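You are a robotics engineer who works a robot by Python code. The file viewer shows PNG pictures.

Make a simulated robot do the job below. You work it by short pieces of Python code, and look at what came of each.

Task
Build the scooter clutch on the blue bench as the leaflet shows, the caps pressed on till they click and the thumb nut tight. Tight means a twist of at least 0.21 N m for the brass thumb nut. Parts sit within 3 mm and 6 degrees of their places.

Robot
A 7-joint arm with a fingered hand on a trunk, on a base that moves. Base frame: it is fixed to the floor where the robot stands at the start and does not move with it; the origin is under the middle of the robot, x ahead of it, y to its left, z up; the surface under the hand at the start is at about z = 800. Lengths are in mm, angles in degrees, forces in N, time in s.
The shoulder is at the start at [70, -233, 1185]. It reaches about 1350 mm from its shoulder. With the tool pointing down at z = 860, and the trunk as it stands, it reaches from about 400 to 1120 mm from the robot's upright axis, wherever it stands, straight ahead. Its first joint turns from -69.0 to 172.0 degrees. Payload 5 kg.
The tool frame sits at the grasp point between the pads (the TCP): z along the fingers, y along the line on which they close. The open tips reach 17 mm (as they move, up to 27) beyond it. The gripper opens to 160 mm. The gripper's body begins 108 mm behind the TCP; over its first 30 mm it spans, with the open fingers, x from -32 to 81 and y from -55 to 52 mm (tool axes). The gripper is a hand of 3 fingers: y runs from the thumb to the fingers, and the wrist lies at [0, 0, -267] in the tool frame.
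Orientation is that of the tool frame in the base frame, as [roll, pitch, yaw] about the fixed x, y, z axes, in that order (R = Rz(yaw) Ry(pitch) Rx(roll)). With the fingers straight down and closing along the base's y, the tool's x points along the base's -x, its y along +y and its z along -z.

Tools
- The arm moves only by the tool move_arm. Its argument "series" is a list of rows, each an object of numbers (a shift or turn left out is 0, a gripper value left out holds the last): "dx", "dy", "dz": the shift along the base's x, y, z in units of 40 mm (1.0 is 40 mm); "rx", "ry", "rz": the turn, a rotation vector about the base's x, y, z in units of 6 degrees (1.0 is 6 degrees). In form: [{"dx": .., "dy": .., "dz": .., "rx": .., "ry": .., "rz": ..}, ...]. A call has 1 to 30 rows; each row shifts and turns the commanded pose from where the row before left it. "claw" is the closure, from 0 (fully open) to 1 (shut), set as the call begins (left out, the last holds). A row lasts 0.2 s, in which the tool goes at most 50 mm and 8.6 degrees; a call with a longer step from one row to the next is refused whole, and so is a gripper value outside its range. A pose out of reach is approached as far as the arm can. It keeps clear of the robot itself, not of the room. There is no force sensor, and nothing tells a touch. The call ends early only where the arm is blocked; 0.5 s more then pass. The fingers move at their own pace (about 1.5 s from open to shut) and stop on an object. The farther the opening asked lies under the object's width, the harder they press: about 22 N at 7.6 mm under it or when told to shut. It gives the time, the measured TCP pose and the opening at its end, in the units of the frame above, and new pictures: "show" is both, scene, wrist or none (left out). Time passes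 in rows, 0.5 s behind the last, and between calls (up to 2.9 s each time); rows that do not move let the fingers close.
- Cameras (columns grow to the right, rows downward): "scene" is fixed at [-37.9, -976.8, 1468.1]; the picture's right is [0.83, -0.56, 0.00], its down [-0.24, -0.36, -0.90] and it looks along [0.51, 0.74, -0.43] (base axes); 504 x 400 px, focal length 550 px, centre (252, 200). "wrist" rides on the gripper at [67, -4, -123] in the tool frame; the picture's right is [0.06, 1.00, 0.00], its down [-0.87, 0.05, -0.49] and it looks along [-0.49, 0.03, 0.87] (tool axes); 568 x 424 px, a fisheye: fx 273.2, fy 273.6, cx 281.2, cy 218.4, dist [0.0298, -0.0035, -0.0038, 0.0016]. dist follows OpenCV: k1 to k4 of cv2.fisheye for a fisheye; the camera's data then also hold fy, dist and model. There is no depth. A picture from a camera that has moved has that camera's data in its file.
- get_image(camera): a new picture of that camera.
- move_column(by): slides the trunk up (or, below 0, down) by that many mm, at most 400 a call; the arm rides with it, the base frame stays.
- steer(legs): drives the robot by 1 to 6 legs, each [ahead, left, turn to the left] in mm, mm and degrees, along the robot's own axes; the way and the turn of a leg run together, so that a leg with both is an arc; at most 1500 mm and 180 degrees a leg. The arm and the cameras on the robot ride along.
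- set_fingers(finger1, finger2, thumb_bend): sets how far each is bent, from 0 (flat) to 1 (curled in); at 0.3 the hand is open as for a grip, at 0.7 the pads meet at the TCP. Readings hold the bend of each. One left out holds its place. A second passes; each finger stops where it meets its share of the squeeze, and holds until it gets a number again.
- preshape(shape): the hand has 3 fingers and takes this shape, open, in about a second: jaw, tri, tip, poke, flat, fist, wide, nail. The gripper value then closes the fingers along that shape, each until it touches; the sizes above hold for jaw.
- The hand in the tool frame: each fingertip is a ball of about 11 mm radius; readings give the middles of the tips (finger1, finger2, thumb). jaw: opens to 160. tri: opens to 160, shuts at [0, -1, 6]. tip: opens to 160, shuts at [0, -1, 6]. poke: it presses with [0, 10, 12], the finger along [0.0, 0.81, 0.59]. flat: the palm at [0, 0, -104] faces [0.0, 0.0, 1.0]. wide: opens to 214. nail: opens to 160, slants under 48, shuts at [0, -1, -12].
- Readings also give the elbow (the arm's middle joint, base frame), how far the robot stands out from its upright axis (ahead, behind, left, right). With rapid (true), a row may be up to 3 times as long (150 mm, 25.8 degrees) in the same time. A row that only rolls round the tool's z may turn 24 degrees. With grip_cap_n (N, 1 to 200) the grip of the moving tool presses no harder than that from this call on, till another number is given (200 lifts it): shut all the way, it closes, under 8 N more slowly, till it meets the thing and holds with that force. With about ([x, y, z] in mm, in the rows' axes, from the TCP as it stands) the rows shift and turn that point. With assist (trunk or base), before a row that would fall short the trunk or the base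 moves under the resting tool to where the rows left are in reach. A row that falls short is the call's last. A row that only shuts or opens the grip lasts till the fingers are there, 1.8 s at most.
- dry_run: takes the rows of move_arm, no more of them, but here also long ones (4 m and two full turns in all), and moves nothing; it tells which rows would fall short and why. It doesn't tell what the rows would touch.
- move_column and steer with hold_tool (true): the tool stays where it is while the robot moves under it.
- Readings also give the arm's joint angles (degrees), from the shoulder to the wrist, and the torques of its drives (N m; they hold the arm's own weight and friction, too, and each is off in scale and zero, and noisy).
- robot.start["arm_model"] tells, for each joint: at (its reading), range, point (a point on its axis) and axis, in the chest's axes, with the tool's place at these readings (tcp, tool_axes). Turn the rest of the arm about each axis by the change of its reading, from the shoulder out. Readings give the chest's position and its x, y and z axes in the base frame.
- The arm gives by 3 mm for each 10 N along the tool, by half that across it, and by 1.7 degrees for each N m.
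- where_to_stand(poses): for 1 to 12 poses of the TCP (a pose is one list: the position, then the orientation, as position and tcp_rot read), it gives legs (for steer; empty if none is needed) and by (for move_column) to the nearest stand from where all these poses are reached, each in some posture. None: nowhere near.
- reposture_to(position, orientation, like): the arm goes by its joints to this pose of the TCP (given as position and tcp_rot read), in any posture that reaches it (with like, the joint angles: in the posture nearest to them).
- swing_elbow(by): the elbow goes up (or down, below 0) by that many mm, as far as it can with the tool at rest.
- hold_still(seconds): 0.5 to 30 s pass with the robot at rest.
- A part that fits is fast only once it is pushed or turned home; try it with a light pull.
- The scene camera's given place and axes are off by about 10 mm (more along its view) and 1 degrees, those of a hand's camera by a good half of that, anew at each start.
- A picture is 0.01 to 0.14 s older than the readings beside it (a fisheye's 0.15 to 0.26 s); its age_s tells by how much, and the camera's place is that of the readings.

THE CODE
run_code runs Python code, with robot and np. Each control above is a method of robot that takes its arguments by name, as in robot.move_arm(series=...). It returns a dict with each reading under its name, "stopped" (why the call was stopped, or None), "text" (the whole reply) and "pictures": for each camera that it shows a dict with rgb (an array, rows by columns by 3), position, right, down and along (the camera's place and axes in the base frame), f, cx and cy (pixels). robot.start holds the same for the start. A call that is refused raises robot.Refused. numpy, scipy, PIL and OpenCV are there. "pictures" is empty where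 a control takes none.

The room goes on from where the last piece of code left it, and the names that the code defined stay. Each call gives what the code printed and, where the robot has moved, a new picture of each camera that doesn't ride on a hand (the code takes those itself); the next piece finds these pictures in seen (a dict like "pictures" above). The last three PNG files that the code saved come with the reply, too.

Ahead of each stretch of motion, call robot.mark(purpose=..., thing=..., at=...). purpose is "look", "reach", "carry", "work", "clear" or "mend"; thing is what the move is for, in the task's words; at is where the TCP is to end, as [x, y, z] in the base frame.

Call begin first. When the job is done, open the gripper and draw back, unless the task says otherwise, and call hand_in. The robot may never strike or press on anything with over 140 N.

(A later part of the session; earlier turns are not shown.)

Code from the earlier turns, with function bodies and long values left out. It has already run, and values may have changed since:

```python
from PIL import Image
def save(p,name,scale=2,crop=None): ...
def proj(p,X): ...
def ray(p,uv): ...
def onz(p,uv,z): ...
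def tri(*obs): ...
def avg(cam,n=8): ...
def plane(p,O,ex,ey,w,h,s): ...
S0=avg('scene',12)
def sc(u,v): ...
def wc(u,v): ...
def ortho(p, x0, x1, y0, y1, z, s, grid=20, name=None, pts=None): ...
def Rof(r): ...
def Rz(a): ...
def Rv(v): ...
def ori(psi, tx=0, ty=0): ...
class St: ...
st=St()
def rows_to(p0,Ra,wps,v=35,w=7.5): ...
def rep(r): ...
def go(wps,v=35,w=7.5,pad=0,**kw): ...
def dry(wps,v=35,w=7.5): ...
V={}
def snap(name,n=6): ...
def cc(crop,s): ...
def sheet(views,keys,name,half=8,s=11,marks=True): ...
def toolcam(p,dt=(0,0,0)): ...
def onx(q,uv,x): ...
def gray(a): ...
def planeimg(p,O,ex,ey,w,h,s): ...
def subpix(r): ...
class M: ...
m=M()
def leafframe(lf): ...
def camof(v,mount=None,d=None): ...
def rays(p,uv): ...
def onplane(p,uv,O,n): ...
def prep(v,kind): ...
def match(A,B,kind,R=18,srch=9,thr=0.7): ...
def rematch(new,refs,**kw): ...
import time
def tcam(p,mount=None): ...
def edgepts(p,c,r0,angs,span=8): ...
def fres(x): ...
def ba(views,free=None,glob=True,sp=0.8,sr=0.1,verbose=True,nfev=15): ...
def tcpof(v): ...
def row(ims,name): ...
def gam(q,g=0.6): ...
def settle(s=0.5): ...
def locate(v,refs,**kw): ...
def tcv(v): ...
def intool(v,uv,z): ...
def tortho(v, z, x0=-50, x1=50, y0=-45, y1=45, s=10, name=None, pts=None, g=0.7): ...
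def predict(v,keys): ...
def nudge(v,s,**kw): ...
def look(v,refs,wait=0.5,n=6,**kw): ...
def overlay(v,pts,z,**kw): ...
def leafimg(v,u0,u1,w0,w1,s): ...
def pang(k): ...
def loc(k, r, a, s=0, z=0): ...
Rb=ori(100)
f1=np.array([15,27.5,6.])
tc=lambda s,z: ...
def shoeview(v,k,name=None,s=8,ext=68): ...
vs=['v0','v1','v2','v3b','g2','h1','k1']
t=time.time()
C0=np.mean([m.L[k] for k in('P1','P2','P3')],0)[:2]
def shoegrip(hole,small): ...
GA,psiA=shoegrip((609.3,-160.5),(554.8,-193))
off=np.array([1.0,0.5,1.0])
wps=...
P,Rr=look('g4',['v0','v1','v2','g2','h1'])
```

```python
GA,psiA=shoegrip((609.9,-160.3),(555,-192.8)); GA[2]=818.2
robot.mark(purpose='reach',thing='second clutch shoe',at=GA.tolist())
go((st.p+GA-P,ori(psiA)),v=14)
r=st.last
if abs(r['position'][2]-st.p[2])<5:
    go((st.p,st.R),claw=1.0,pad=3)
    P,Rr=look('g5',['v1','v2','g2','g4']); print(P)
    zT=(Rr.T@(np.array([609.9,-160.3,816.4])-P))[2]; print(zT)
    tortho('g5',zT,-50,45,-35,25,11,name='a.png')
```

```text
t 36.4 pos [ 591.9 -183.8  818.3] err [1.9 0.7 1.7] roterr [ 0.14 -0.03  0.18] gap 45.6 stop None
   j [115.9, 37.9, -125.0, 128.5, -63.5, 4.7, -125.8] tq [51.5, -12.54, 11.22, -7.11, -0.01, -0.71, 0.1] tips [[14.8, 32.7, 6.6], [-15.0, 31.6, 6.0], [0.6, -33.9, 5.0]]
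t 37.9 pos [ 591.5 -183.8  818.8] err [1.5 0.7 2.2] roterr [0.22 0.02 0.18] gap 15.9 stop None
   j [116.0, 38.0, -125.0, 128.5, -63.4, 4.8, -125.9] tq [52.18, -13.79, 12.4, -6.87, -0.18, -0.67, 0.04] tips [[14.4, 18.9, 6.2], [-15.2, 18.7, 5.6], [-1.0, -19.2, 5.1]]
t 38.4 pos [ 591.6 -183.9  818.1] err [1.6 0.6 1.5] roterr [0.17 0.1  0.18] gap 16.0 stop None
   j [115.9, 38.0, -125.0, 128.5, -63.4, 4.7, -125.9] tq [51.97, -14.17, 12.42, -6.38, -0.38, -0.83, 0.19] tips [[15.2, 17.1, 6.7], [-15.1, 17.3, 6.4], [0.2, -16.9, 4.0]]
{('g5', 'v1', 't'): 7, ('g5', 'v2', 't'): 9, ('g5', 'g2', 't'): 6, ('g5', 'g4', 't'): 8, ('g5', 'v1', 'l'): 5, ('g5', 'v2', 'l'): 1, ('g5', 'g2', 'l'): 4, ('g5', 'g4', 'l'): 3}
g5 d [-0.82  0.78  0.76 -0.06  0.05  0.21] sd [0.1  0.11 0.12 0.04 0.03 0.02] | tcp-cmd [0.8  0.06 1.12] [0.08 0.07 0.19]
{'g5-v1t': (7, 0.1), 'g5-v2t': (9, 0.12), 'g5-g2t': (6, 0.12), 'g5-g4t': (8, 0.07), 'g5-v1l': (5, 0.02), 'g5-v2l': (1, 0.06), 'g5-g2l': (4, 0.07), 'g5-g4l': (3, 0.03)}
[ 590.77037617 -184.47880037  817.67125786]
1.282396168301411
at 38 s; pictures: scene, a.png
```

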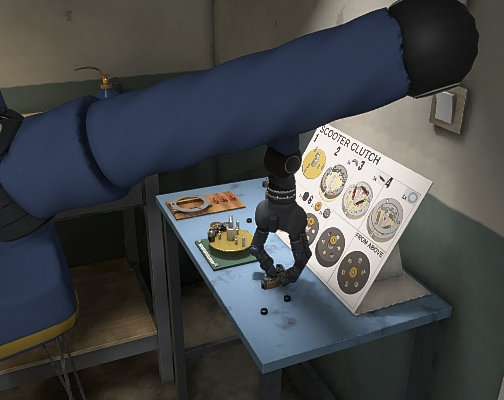

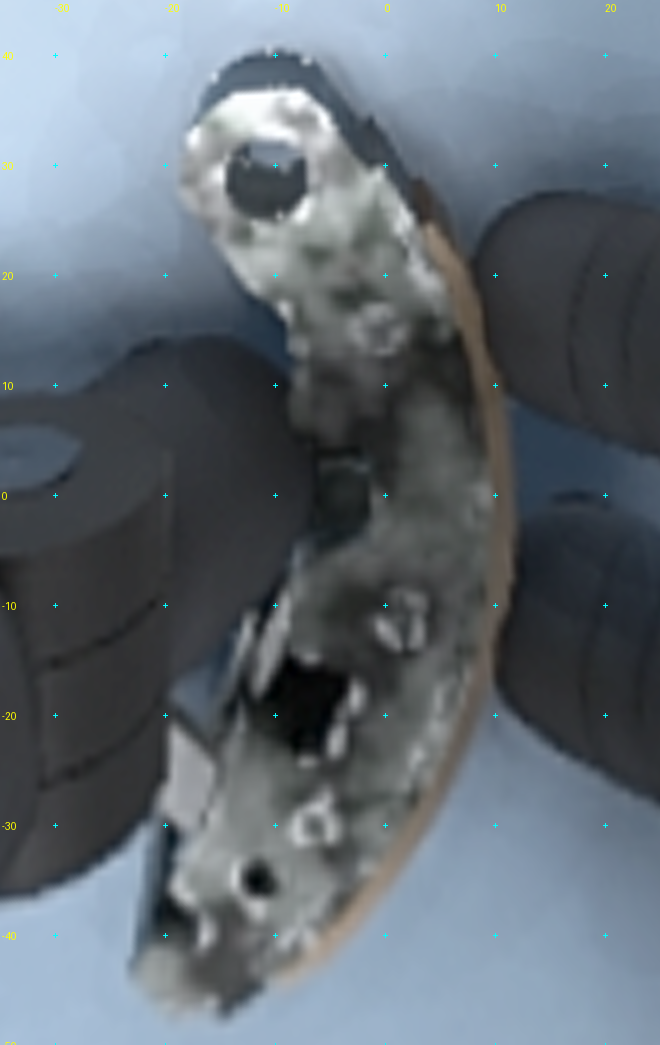

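```python
hB=np.array([28.7,-10.8,18.9]); Rb=ori(182); tgt=m.L['P3']+[0,0,5]-Rb@hB; off=np.array([0.3,0,1.3]); print(tgt)
robot.mark(purpose='carry',thing='second clutch shoe',at=tgt.tolist())
go([(st.p+[0,0,35],st.R),([575,-150,888],ori(198)),(tgt-off+[0,0,12],Rb)],v=30)
go((tgt-off,Rb),v=8)
P,Rr=look('h5',['v0','v1','v2','g4','h1']); print('hole bottom',P+Rr@hB-m.L['P3'])
def check(v,keys,name,half=13,s=12):
    predict(v,keys); sheet([v],keys,name,half,s); 
row([overlay('h5',[(m.L['P3'],2.2)],1.3,x0=-50,x1=45,y0=-35,y1=20,s=11,g=0.6),tortho('g5',1.3,-50,45,-35,20,11)],'a.png'); save(gam(V['h5'],0.7),'w.png',2.5)
check('h5',['b3','b4','P1','Q3','S'],'b.png',13,10)
```

```text
[550.26951406 -77.90813365 881.08255991]
t 40.3 pos [550.  -77.1 891.3] err [ 0.   0.8 -0.5] roterr [-0.   0.1  0. ] gap 15.9 stop None
   j [119.1, 28.2, -115.2, 131.9, -65.6, 11.9, -81.5] tq [52.36, -9.97, 14.96, -7.53, -0.08, -0.99, 0.41] tips [[15.2, 17.1, 6.7], [-15.1, 17.3, 6.4], [0.2, -16.9, 4.0]]
t 41.3 pos [550.2 -77.2 880.5] err [0.2 0.7 0.7] roterr [0.1 0.1 0.2] gap 15.9 stop None
   j [118.1, 28.2, -115.6, 131.7, -65.4, 10.8, -81.9] tq [53.99, -8.32, 13.48, -7.45, -0.15, -0.96, 0.13] tips [[15.2, 17.1, 6.7], [-15.1, 17.3, 6.4], [0.2, -16.9, 4.0]]
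t 41.8 pos [550.3 -77.2 880.5] err [0.3 0.7 0.7] roterr [0.1 0.1 0.2] gap 15.9 stop None
   j [118.1, 28.2, -115.6, 131.7, -65.4, 10.8, -81.9] tq [55.68, -10.29, 13.4, -8.92, -0.11, -1.03, 0.38] tips [[15.2, 17.1, 6.7], [-15.1, 17.3, 6.4], [0.2, -16.9, 4.0]]
{('h5', 'v0', 't'): 15, ('h5', 'v1', 't'): 14, ('h5', 'v2', 't'): 17, ('h5', 'g4', 't'): 13, ('h5', 'h1', 't'): 5}
h5 d [ 0.34  0.76 -0.26 -0.02  0.07 -0.01] sd [0.22 0.16 0.16 0.04 0.06 0.02] | tcp-cmd [1.4  1.29 1.06] [-0.02  0.09  0.17]
{'h5-v0t': (15, 0.11), 'h5-v1t': (14, 0.12), 'h5-v2t': (17, 0.11), 'h5-g4t': (13, 0.11), 'h5-h1t': (5, 0.11)}
hole bottom [1.03469667 1.36874351 4.7152538 ]
at 42 s; pictures: scene, a.png, w.png, b.png
```

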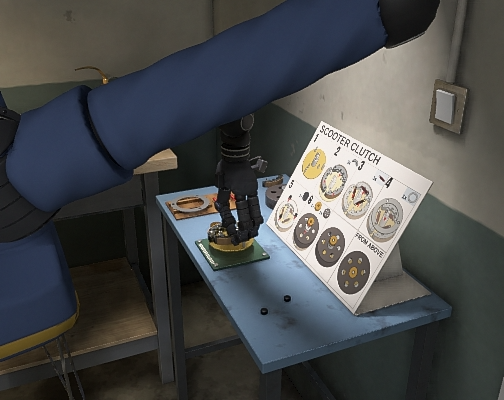

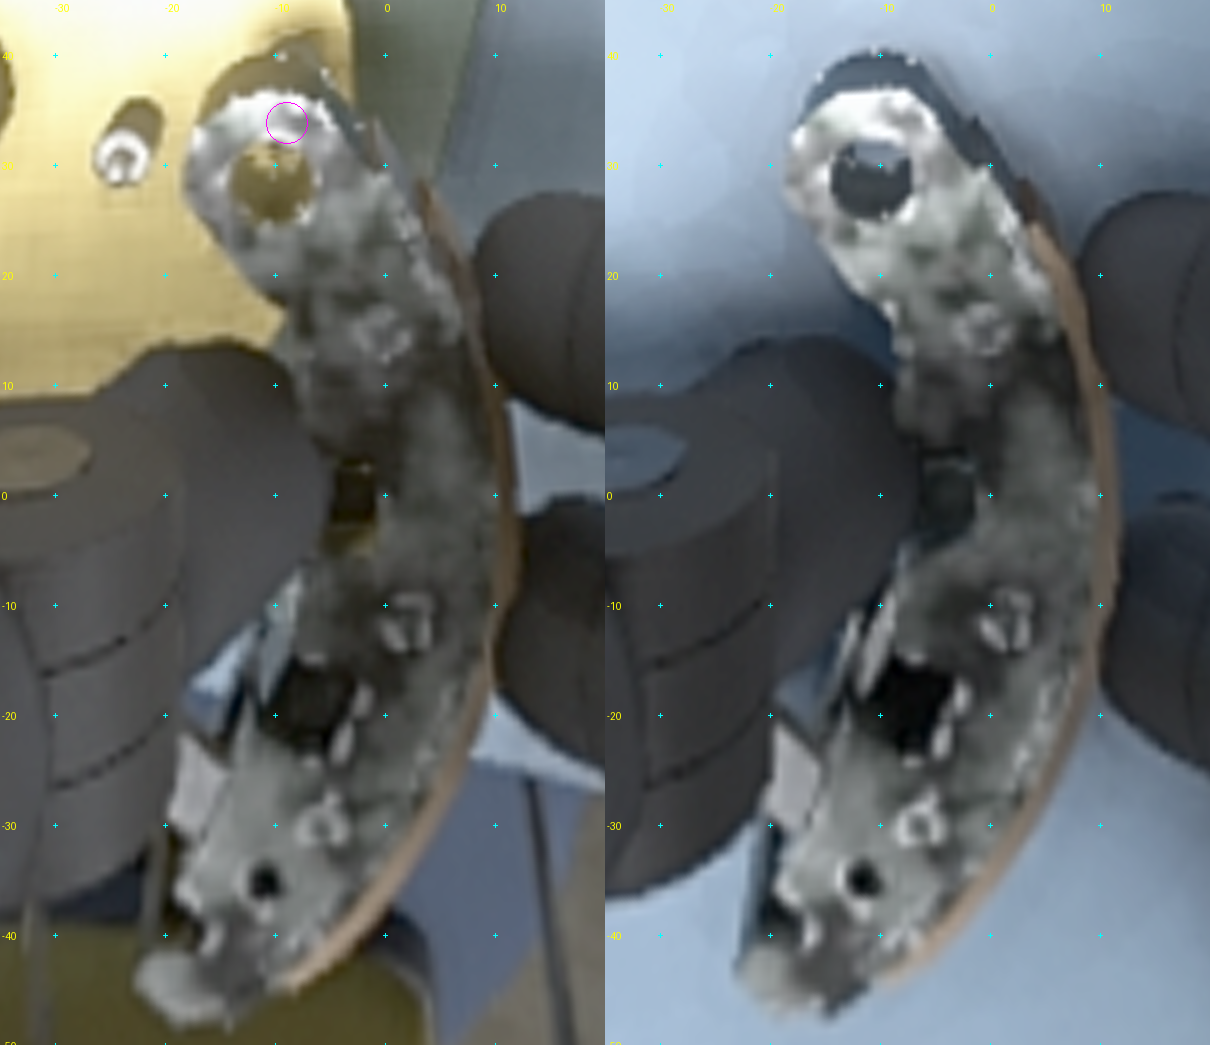

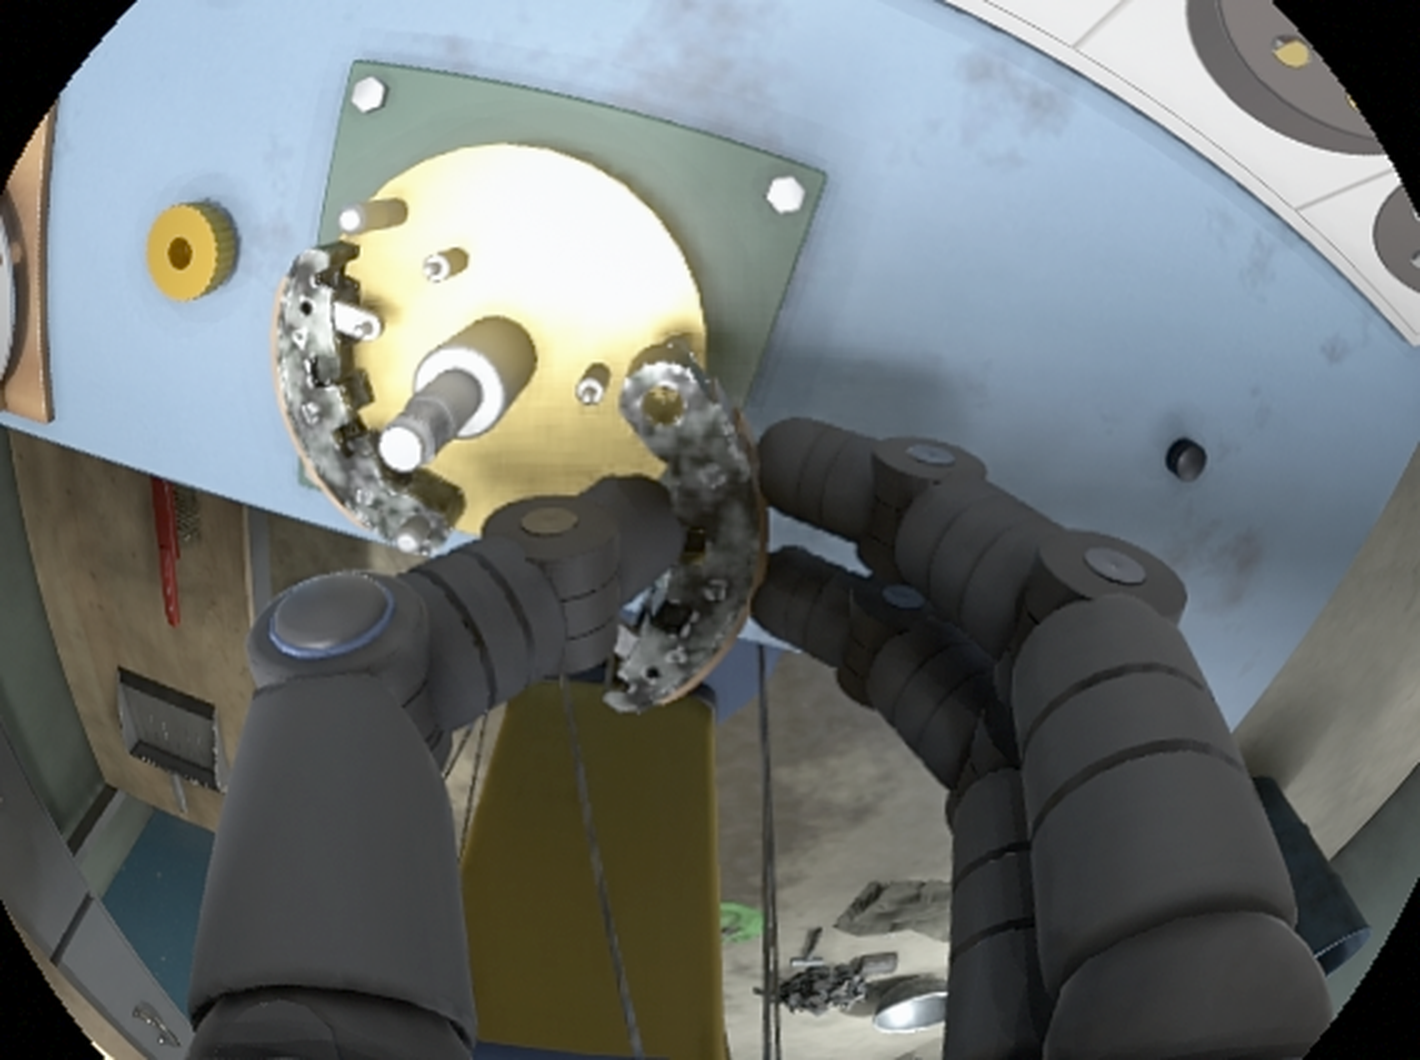

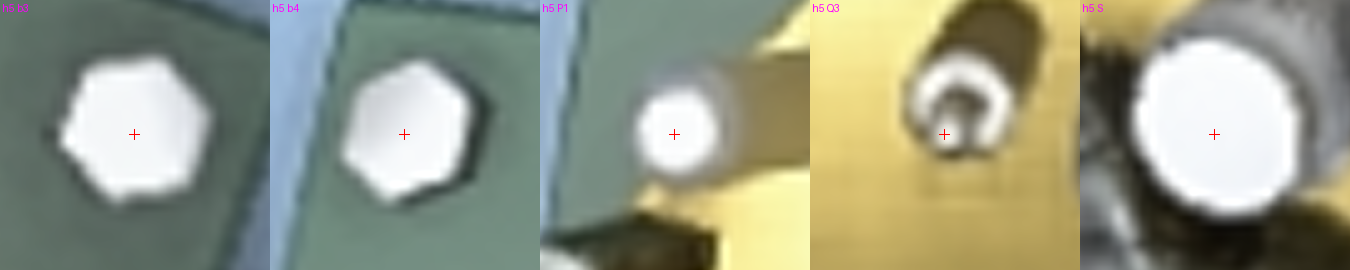

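```python
nudge('h5',10,b3=(1,-4),b4=(3,-4),P1=(3,-4),Q3=(3,-2),S=(3,-7)); ba(['v0','v1','v2','g4','h1','h5'],free=['h5'],glob=False,verbose=False)
P,Rr=tcpof('h5'); hB=np.array([28.6,-10.35,18.9]); e=P+Rr@hB-m.L['P3']; print(e)
robot.mark(purpose='carry',thing='second clutch shoe',at=(P-e+[0,0,-27]).tolist())
z0=st.last['position'][2]-st.p[2]
go([(st.p-[e[0],e[1],1.5],st.R),(st.p-[e[0],e[1],2.5],st.R),(st.p-[e[0],e[1],11],st.R)],v=4)
P,Rr=look('h6',['v0','v1','v2','g4','h5'],wait=0.5); e=P+Rr@hB-m.L['P3']; print('hole bottom',e)
overlay('h6',[(m.L['P3'],2.2)],1.3,x0=-50,x1=45,y0=-35,y1=20,s=11,g=0.6,name='a.png')
```

```text
h5 d [ 0.11  0.76 -0.08 -0.    0.03  0.01] sd [0.18 0.15 0.12 0.04 0.05 0.02] | tcp-cmd [1.26 1.31 1.19] [-0.    0.04  0.19]
[0.82001584 0.94904912 4.8694276 ]
t 43.2 pos [550.6 -77.  870.9] err [1.5 1.9 2.1] roterr [-0.   0.1  0.2] gap 15.9 stop None
   j [117.1, 28.0, -116.0, 131.8, -65.3, 9.5, -81.7] tq [52.5, -8.93, 13.78, -7.79, 0.17, -0.6, 0.31] tips [[15.2, 17.1, 6.7], [-15.1, 17.3, 6.4], [0.2, -16.9, 4.0]]
t 43.7 pos [550.6 -77.  870.9] err [1.5 1.9 2.1] roterr [0.1 0.1 0.2] gap 15.9 stop None
   j [117.1, 28.0, -116.0, 131.8, -65.3, 9.4, -81.7] tq [53.47, -10.14, 12.23, -8.09, 0.0, -0.42, 0.27] tips [[15.2, 17.1, 6.7], [-15.1, 17.3, 6.4], [0.2, -16.9, 4.0]]
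{('h6', 'v0', 't'): 9, ('h6', 'v1', 't'): 13, ('h6', 'v2', 't'): 15, ('h6', 'g4', 't'): 11, ('h6', 'h5', 't'): 24}
h6 d [ 0.43  0.91  0.29 -0.05  0.02 -0.01] sd [0.19 0.14 0.15 0.04 0.05 0.02] | tcp-cmd [0.75 1.48 0.88] [-0.01  0.06  0.12]
{'h6-v0t': (9, 0.06), 'h6-v1t': (13, 0.11), 'h6-v2t': (15, 0.15), 'h6-g4t': (11, 0.1), 'h6-h5t': (24, 0.09)}
hole bottom [-0.49764617  0.13205271 -6.44797056]
at 44 s; pictures: scene, a.png
```

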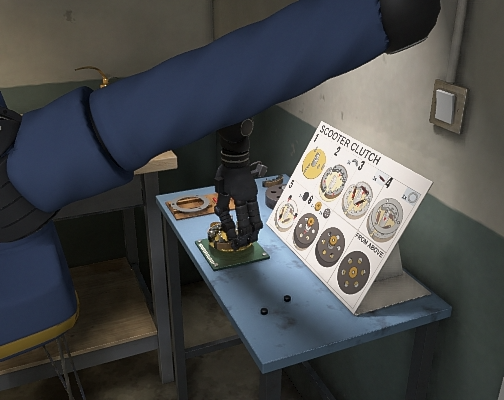

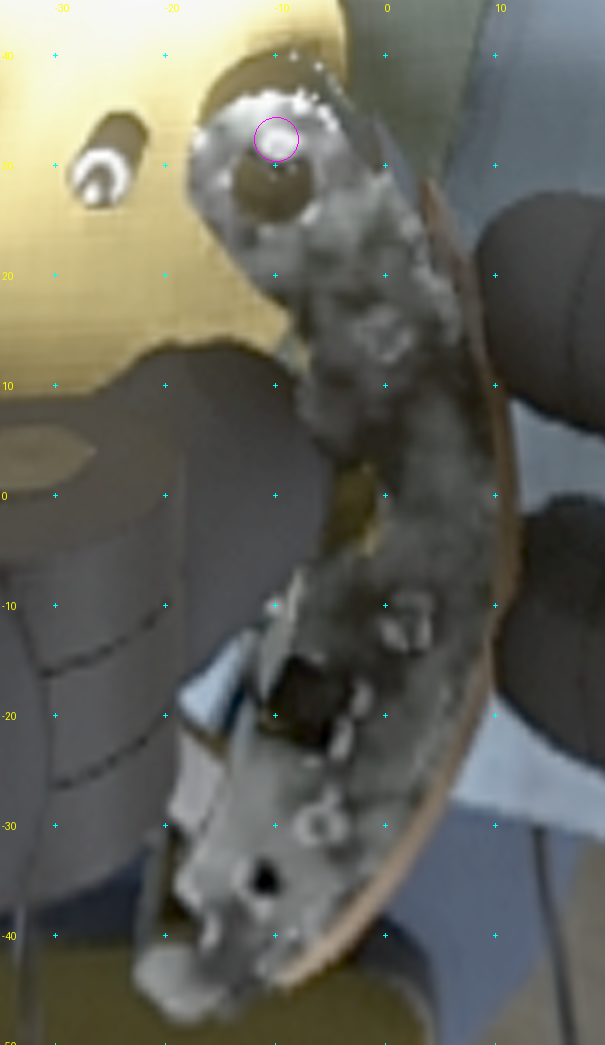

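```python
go((st.p+[-0.3,0.1,-20.4],st.R),v=6,pad=1)
P,Rr=look('h7',['v1','v2','g4','h5'],wait=0); e=P+Rr@hB; print('hole bottom',e)
overlay('h7',[(m.L['P3'],2.2)],1.3,x0=-50,x1=45,y0=-35,y1=20,s=11,g=0.6,name='b.png')
assert e[2]<832
def swing_in(k,psi,off,thing,send=4):
    robot.mark(purpose='clear',thing=thing,at=(st.p+[0,0,27]).tolist())
    go((st.p,st.R),claw=0.78,pad=1)
    Rb=ori(psi); tc=lambda s,z: loc(k,67.5,-65,s,z)-Rb@f1-off
    up=st.p+[0,0,27]
    robot.mark(purpose='work',thing=thing,at=tc(0,843.5).tolist())
    go([(up-[0,0,13],st.R),(up,st.R),(up+[0,0,1],st.R),(tc(46,871),Rb),(tc(46,843.5),Rb)]+[(tc(s,843.5),Rb) for s in np.linspace(41,send+5,6)]+[(tc(send+2,843.5),Rb),(tc(send,843.5),Rb)],v=20)
    return tc,Rb
tc,Rb=swing_in('P3',220,np.array([0.7,1.2,1.0]),'second clutch shoe')
P,Rr=look('k3',['v0','v1','v2','h1','h5','g4'])
shoeview('k3',['P2','P3'],'a.png'); check('k3',['b1','b4','P2','P3','Q2','Q3','S'],'c.png',16,6)
```

```text
t 44.7 pos [548.6 -78.7 850.5] err [-0.2  0.1  2.1] roterr [0.1 0.  0.2] gap 16.0 stop None
   j [115.3, 27.9, -116.7, 131.7, -64.9, 7.2, -82.0] tq [50.99, -9.2, 10.4, -4.67, -0.28, 0.33, 0.21] tips [[15.6, 16.8, 4.8], [-15.1, 17.3, 6.4], [0.2, -16.9, 4.0]]
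{('h7', 'v1', 't'): 12, ('h7', 'v2', 't'): 12, ('h7', 'g4', 't'): 11, ('h7', 'h5', 't'): 18}
h7 d [-0.19  0.96  3.55 -0.08  0.07 -0.03] sd [0.18 0.14 0.14 0.04 0.05 0.02] | tcp-cmd [0.87 0.94 5.36] [-0.01 -0.1   0.18]
{'h7-v1t': (12, 0.15), 'h7-v2t': (12, 0.12), 'h7-g4t': (11, 0.1), 'h7-h5t': (18, 0.1)}
hole bottom [577.93712183 -66.38889948 834.88728312]
Traceback (most recent call last):
  File "code37", line 4, in <module>
    assert e[2]<832
           ^^^^^^^^
AssertionError
at 45 s; pictures: scene, b.png
```

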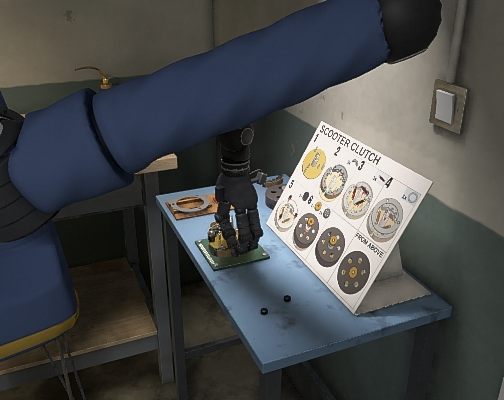

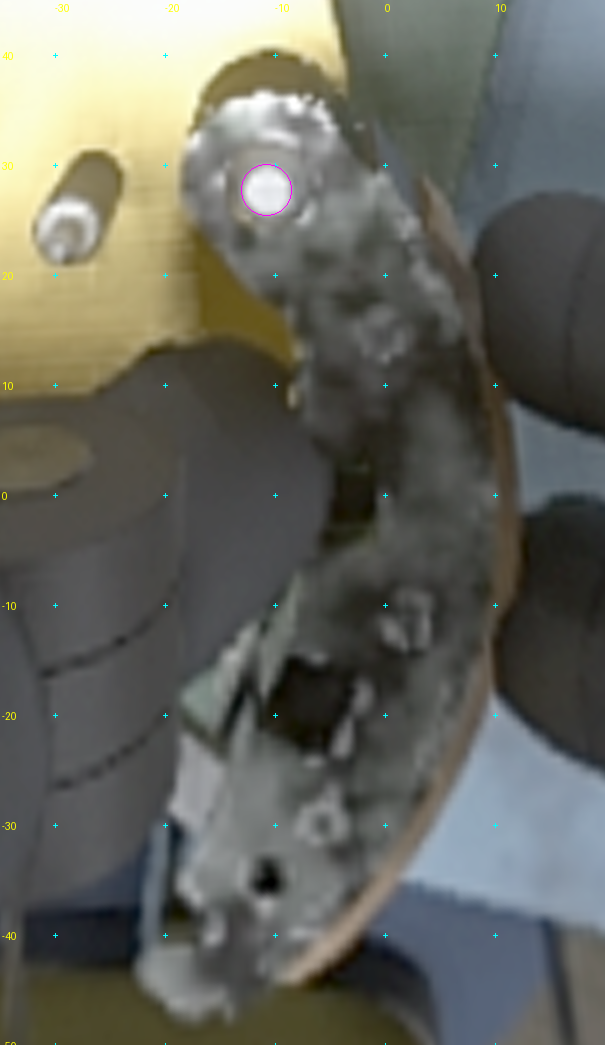

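```python
P,Rr=look('h7',['v1','v2','g4','h5']); e=P+Rr@hB; print('hole bottom',e)
assert e[2]<832
def swing_in(k,psi,off,thing,send=4):
    robot.mark(purpose='clear',thing=thing,at=(st.p+[0,0,27]).tolist())
    go((st.p,st.R),claw=0.78,pad=1)
    Rb=ori(psi); tc=lambda s,z: loc(k,67.5,-65,s,z)-Rb@f1-off
    up=st.p+[0,0,27]
    robot.mark(purpose='work',thing=thing,at=tc(0,843.5).tolist())
    go([(up-[0,0,13],st.R),(up,st.R),(up+[0,0,1],st.R),(tc(46,871),Rb),(tc(46,843.5),Rb)]+[(tc(s,843.5),Rb) for s in np.linspace(41,send+5,6)]+[(tc(send+2,843.5),Rb),(tc(send,843.5),Rb)],v=20)
    return tc,Rb
tc,Rb=swing_in('P3',220,np.array([0.7,1.2,1.0]),'second clutch shoe')
P,Rr=look('k3',['v0','v1','v2','h1','h5','g4'])
shoeview('k3',['P2','P3'],'a.png'); check('k3',['b1','b3','P2','P3','Q2','Q3','S'],'c.png',16,6)
```

```text
t 45.2 pos [548.6 -78.7 850.4] err [-0.2  0.1  2. ] roterr [0.2  0.01 0.2 ] gap 16.0 stop None
   j [115.3, 27.9, -116.7, 131.7, -64.9, 7.1, -82.0] tq [50.04, -9.05, 9.85, -4.49, -0.55, 0.9, 0.17] tips [[15.6, 16.8, 4.8], [-15.1, 17.3, 6.4], [0.2, -16.9, 4.0]]
{('h7', 'v1', 't'): 10, ('h7', 'v2', 't'): 13, ('h7', 'g4', 't'): 14, ('h7', 'h5', 't'): 21}
h7 d [-0.02  0.89  0.03 -0.07  0.04 -0.02] sd [0.18 0.14 0.1  0.04 0.06 0.01] | tcp-cmd [1.04 0.9  1.77] [ 0.05 -0.15  0.18]
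{'h7-v1t': (10, 0.15), 'h7-v2t': (13, 0.09), 'h7-g4t': (14, 0.13), 'h7-h5t': (21, 0.11)}
hole bottom [578.12706175 -66.40928133 831.3333429 ]
t 46.9 pos [548.7 -78.8 852.3] err [-0.1 -0.   3.9] roterr [0.3  0.01 0.1 ] gap 38.1 stop None
   j [115.3, 28.1, -116.7, 131.7, -64.8, 7.3, -82.1] tq [50.83, -10.42, 11.77, -6.05, -0.15, -0.98, 0.07] tips [[15.3, 27.5, 6.5], [-15.2, 28.0, 6.9], [0.7, -32.9, 4.5]]
t 51.2 pos [484.3 -47.3 850.5] err [-1.1  1.8  2. ] roterr [0.22 0.05 0.1 ] gap 34.8 stop None
   j [115.8, 23.1, -115.3, 137.9, -63.0, 5.4, -109.2] tq [51.47, -7.82, 10.29, -6.59, -0.15, -1.08, 0.21] tips [[15.2, 27.6, 7.6], [-15.2, 28.0, 6.9], [-0.3, -29.5, 5.7]]
t 51.7 pos [484.3 -47.4 850.4] err [-1.1  1.7  1.9] roterr [0.22 0.05 0.1 ] gap 35.0 stop None
   j [115.7, 23.1, -115.4, 137.9, -63.0, 5.3, -109.2] tq [51.81, -7.75, 10.98, -8.12, -0.02, -1.09, 0.03] tips [[15.3, 27.6, 6.5], [-15.2, 28.0, 6.9], [-0.3, -29.5, 5.7]]
{('k3', 'v0', 't'): 11, ('k3', 'v1', 't'): 10, ('k3', 'v2', 't'): 6, ('k3', 'h1', 't'): 6, ('k3', 'h5', 't'): 8, ('k3', 'g4', 't'): 3}
k3 d [-0.94  1.46 -0.88 -0.01  0.03  0.08] sd [0.27 0.13 0.27 0.04 0.07 0.03] | tcp-cmd [-0.36  1.1   0.36] [ 0.13  0.18 -0.02]
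{'k3-v0t': (11, 0.12), 'k3-v1t': (10, 0.09), 'k3-v2t': (6, 0.05), 'k3-h1t': (6, 0.06), 'k3-h5t': (8, 0.1), 'k3-g4t': (3, 0.07)}
at 52 s; pictures: scene, a.png, c.png
```

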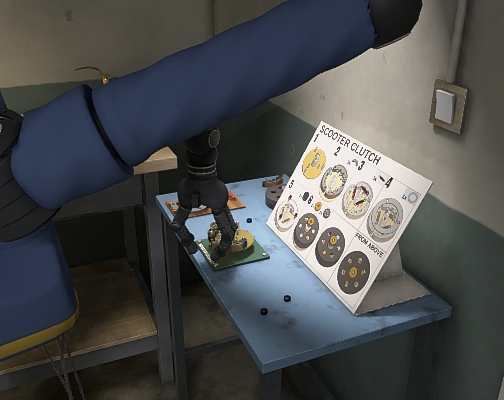

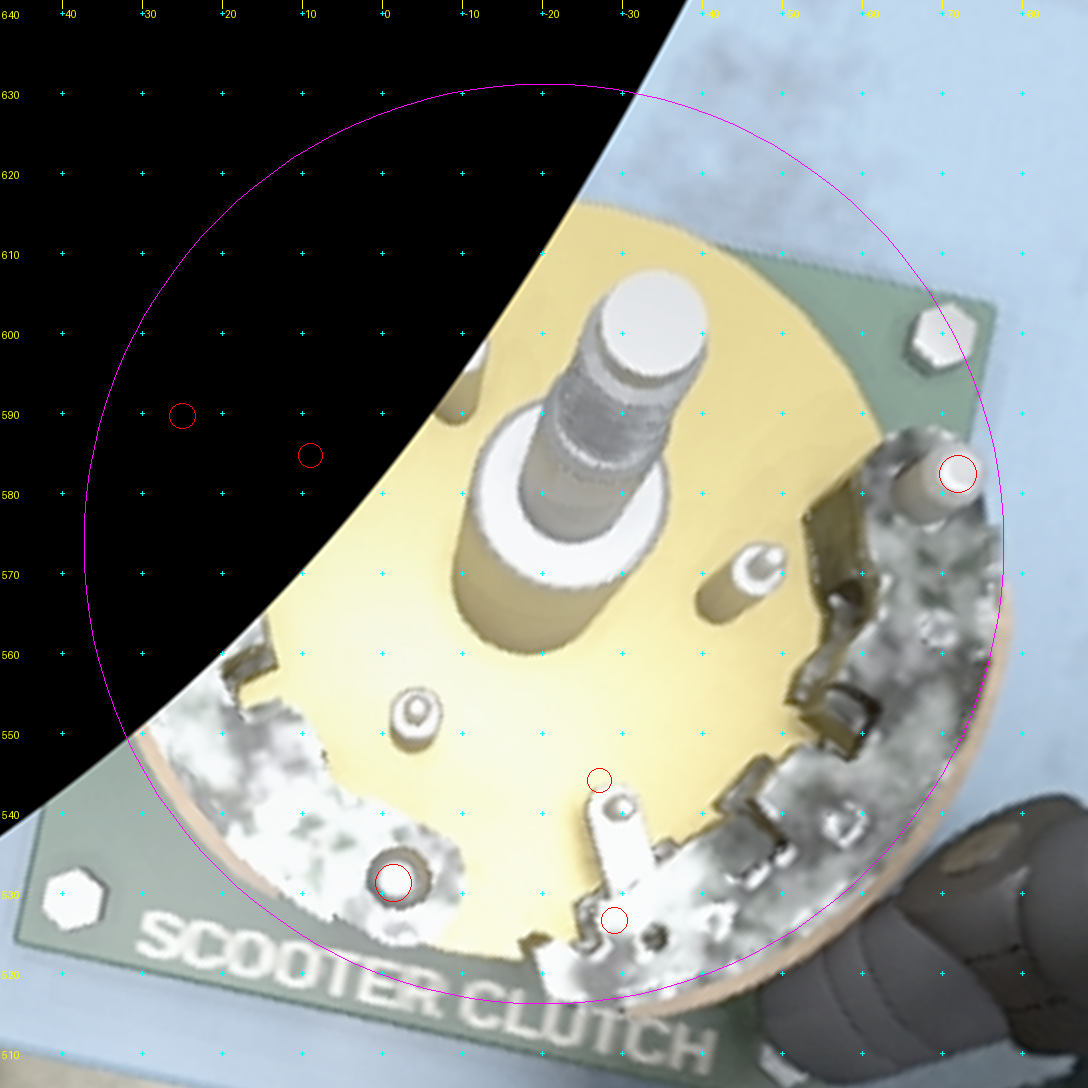

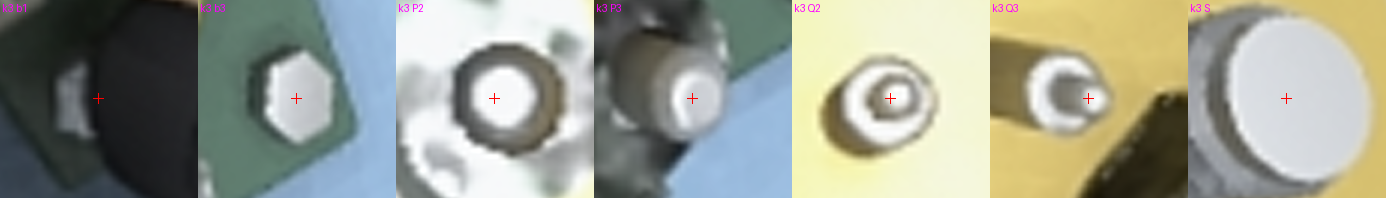

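```python
nudge('k3',6,b1=None,b3=(3,0),P2=(8,-2),P3=(5,0),Q2=(7,-3),Q3=(7,0),S=(13,-1)); ba(['v0','v1','v2','h1','h5','g4','k3'],free=['k3'],glob=False,verbose=True)
shoeview('k3',['P2','P3'],'b.png')
go([(tc(s,843.5),Rb) for s in (1.5,-0.3)],v=20)
P,Rr=look('k4',['v0','v1','v2','h1','h5','k3'])
shoeview('k4',['P2','P3'],'a.png')
```

```text
k3 d [-1.54  1.67 -1.03 -0.04 -0.1   0.11] sd [0.13 0.08 0.22 0.03 0.05 0.02] | tcp-cmd [-0.67  1.23  0.12] [0.1  0.05 0.01]
{'k3-v0t': (11, 0.11), 'k3-v1t': (10, 0.1), 'k3-v2t': (6, 0.11), 'k3-h1t': (6, 0.06), 'k3-h5t': (8, 0.11), 'k3-g4t': (3, 0.07), 'k3': {'b3': [-0.3, 0.0], 'P2': [-0.4, -0.0], 'P3': [-0.2, -0.1], 'Q2': [-0.3, 0.2], 'Q3': [-0.4, -0.1], 'S': [-0.7, -0.1]}}
t 52.5 pos [487.6 -43.1 849.8] err [1.5 1.3 1.3] roterr [0.22 0.05 0.1 ] gap 35.1 stop None
   j [115.6, 22.6, -115.1, 137.4, -63.0, 5.5, -109.1] tq [52.99, -5.81, 11.58, -7.61, -0.22, -1.3, 0.08] tips [[15.3, 27.6, 6.5], [-15.2, 28.0, 6.9], [-0.3, -29.5, 5.7]]
t 53.0 pos [487.5 -43.2 849.8] err [1.4 1.2 1.3] roterr [0.22 0.05 0.1 ] gap 34.8 stop None
   j [115.6, 22.6, -115.1, 137.4, -63.0, 5.5, -109.1] tq [52.39, -6.0, 11.58, -5.91, -0.21, -1.19, 0.05] tips [[15.8, 28.9, 7.7], [-15.2, 28.0, 6.9], [-0.3, -29.5, 5.7]]
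{('k4', 'v0', 't'): 10, ('k4', 'v1', 't'): 9, ('k4', 'v2', 't'): 8, ('k4', 'h1', 't'): 6, ('k4', 'h5', 't'): 9, ('k4', 'k3', 't'): 8}
k4 d [ 0.23 -0.54  0.2  -0.05  0.09 -0.03] sd [0.27 0.13 0.26 0.04 0.07 0.04] | tcp-cmd [0.42 1.32 0.05] [ 0.1   0.17 -0.02]
{'k4-v0t': (10, 0.11), 'k4-v1t': (9, 0.1), 'k4-v2t': (8, 0.09), 'k4-h1t': (6, 0.07), 'k4-h5t': (9, 0.17), 'k4-k3t': (8, 0.09)}
at 53 s; pictures: scene, b.png, a.png
```

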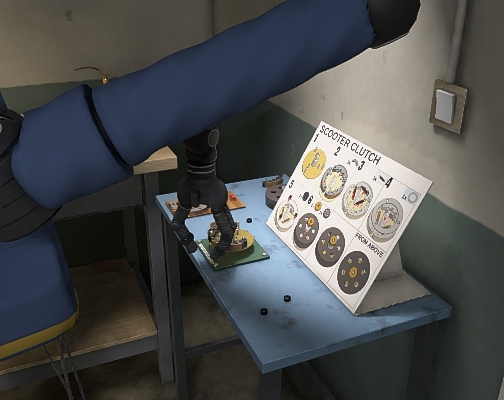

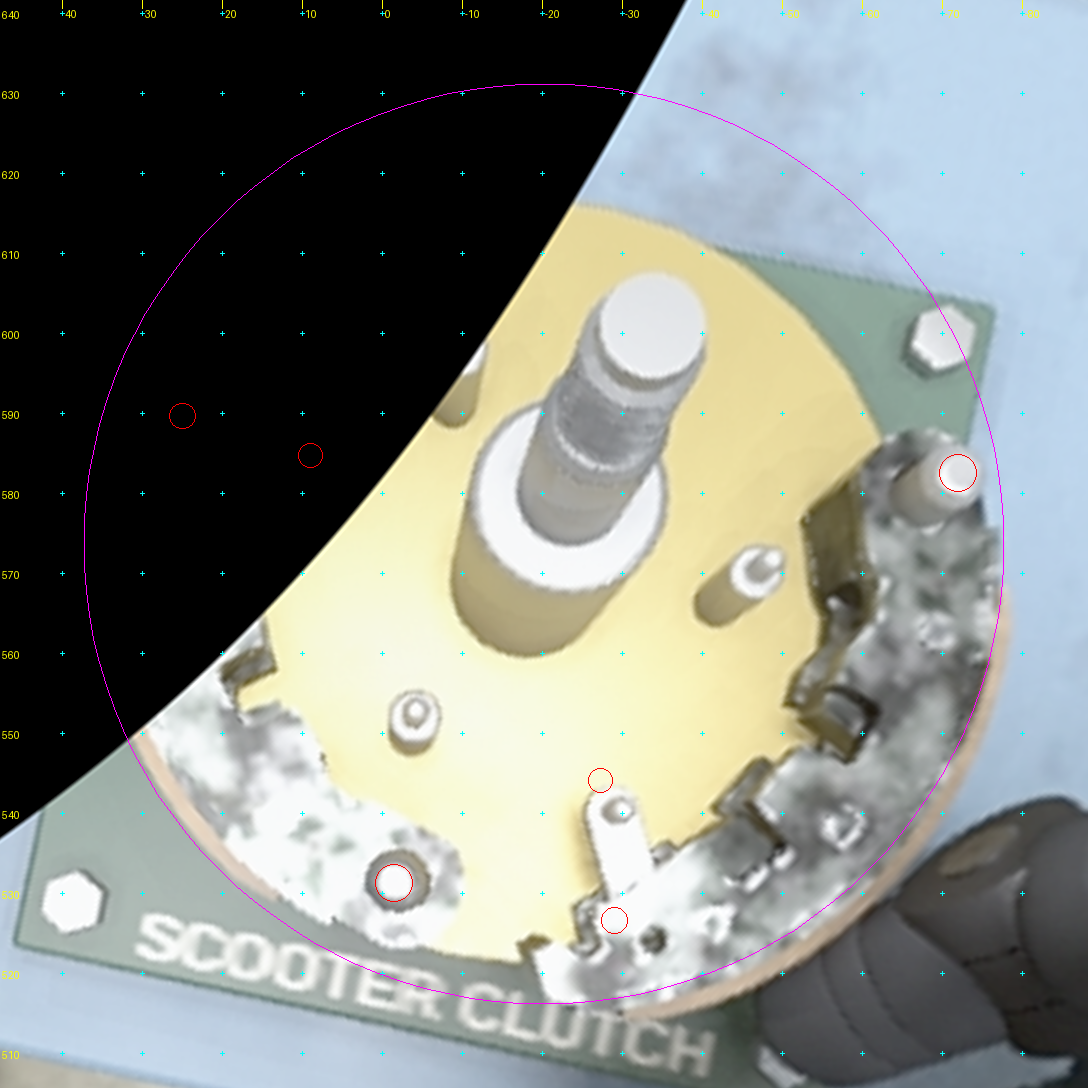

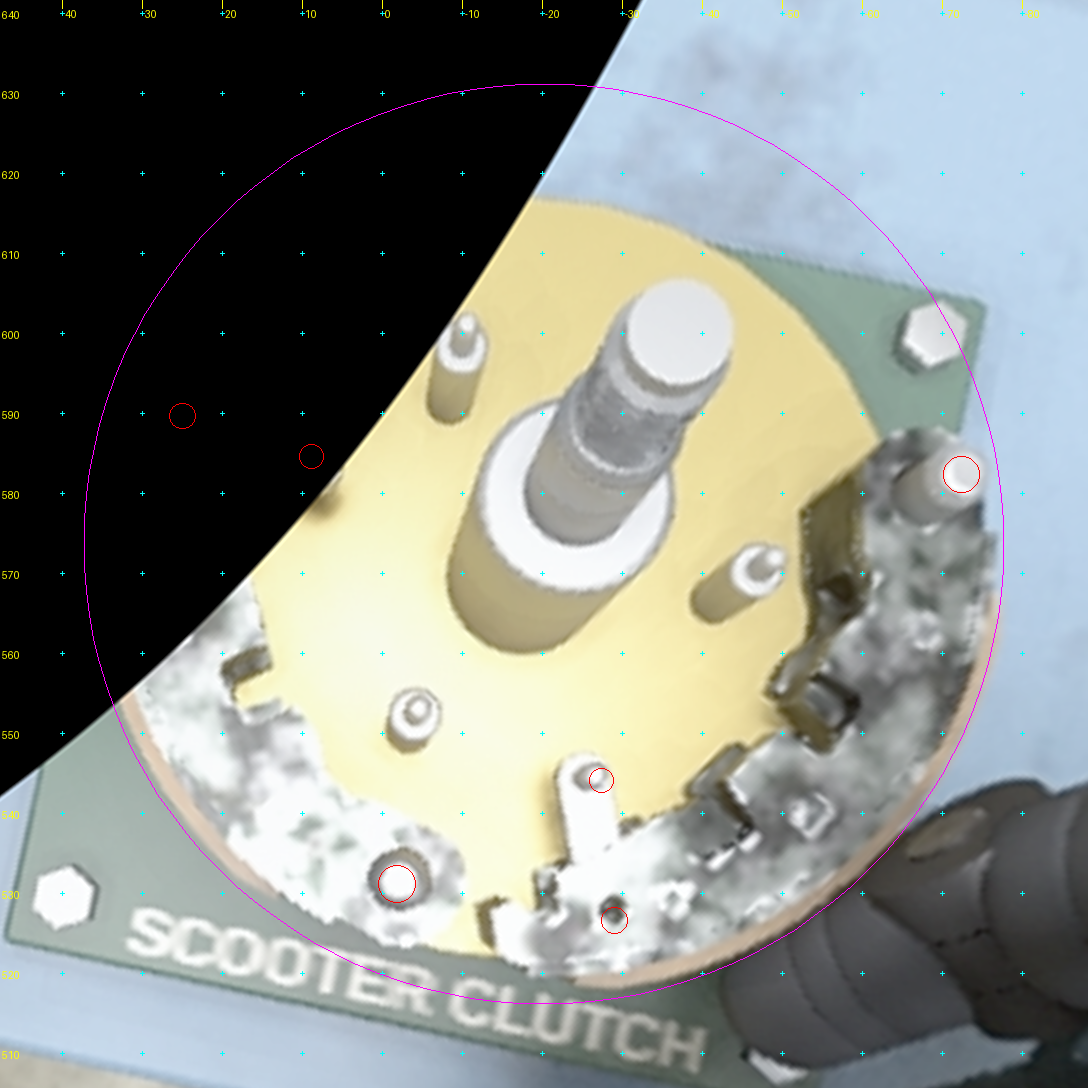

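```python
row([ortho(gam(camof(v)),850,950,205,280,816.4,8,10) for v in('v0','k1')],'a.png')
row([ortho(gam(camof(v)),660,760,180,260,811,6,10) for v in('v0','h1','h4')],'b.png')
```

```text
at 53 s; pictures: a.png, b.png
```

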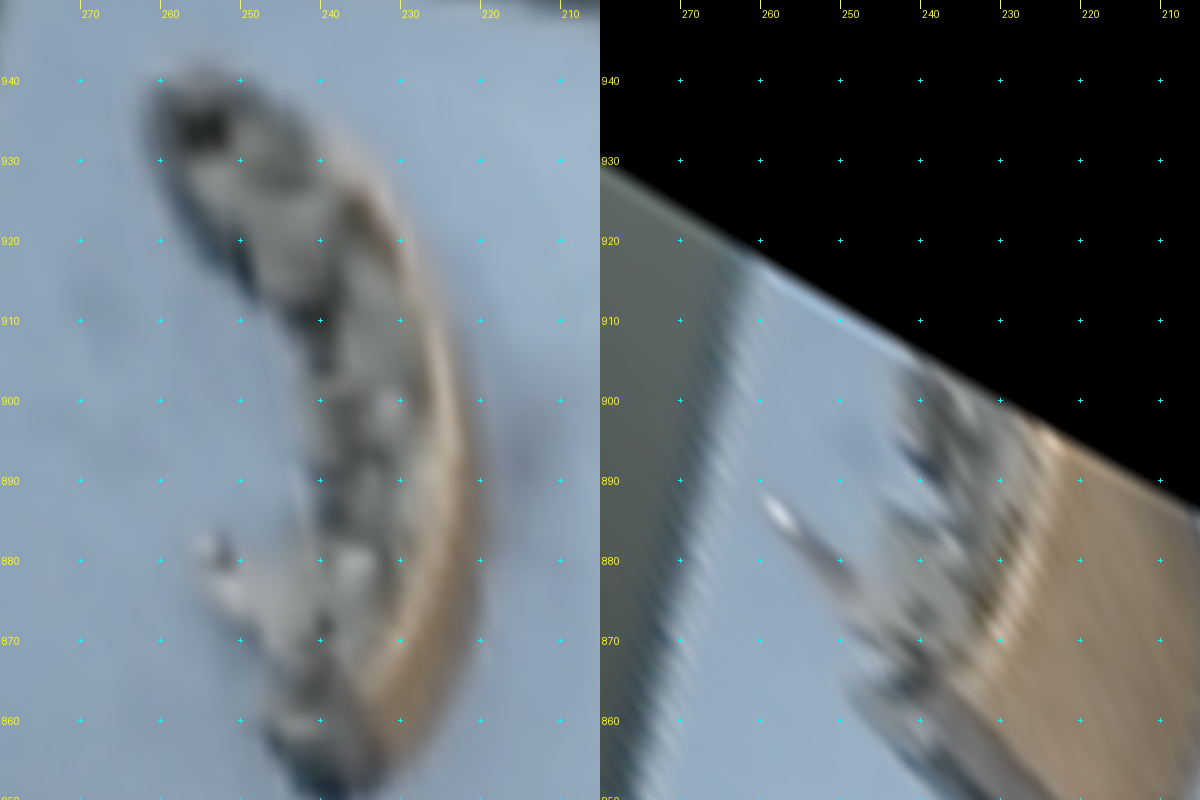

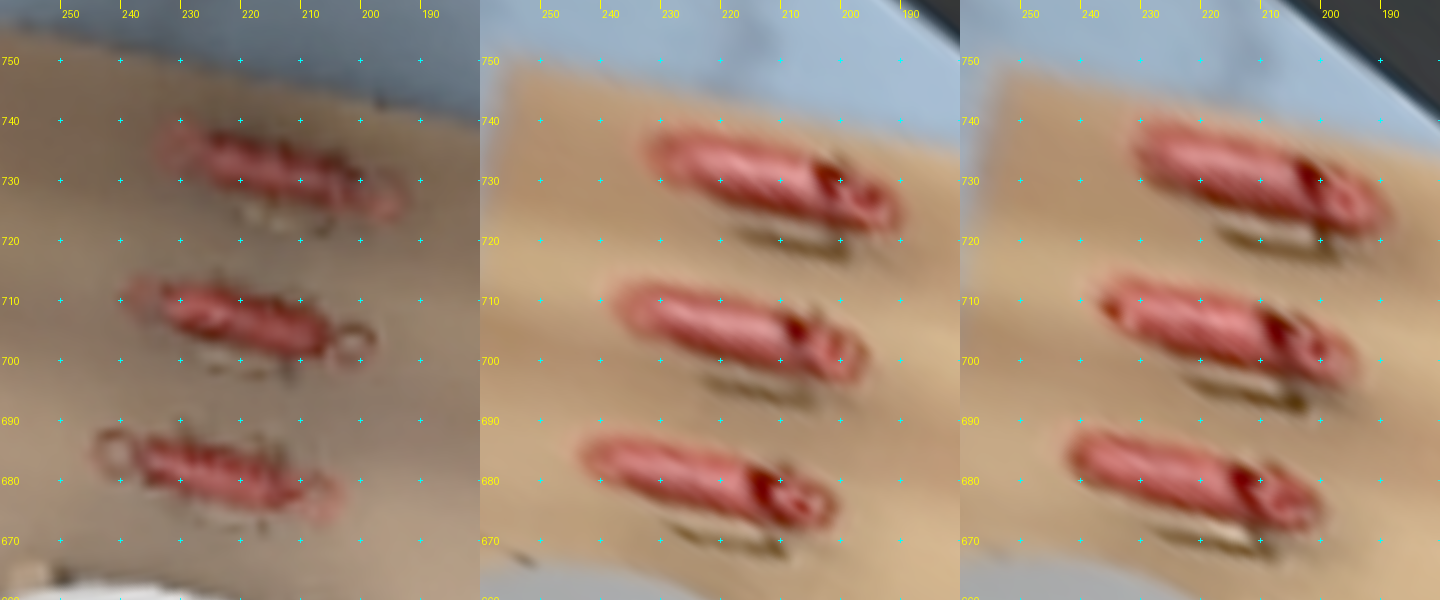

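```python
print(tri((S0,sc(572,152)),(camof('v0'),wc(685,634))))
print(tri((S0,sc(545,256)),(camof('v0'),wc(704,562))))
# green/white boundary line of the wall: plane from each camera
def pl(p,a,b):
    n=np.cross(ray(p,a),ray(p,b)); return n/np.linalg.norm(n),p['position']
n1,o1=pl(S0,sc(560,12),sc(1235,408)); n2,o2=pl(camof('v0'),wc(330,688),wc(780,743))
dl=np.cross(n1,n2); dl/=np.linalg.norm(dl); print(dl)
for y in (0,250,500):
    print(np.linalg.solve(np.array([n1,n2,[0,1,0]]),[n1@o1,n2@o2,y]))
row([Image.fromarray(gam(V['v0'])['rgb']).resize((1136,848)),],'a.png')
save(gam(S0,0.5),'s.png',3)
```

```text
(array([955.4, 246.3, 897.9]), [array([ 2.2, -2.4]), array([ 1.2, -5.7])])
(array([968.5, 289.5, 793.2]), [array([ 2.6, -1.9]), array([ 1.6, -4.9])])
[0.15557868 0.98755237 0.02314273]
[ 463.69280445    0.         1270.1661619 ]
[ 503.07772237  250.         1276.02476997]
[ 542.46264029  500.         1281.88337805]
at 53 s; pictures: a.png, s.png
```

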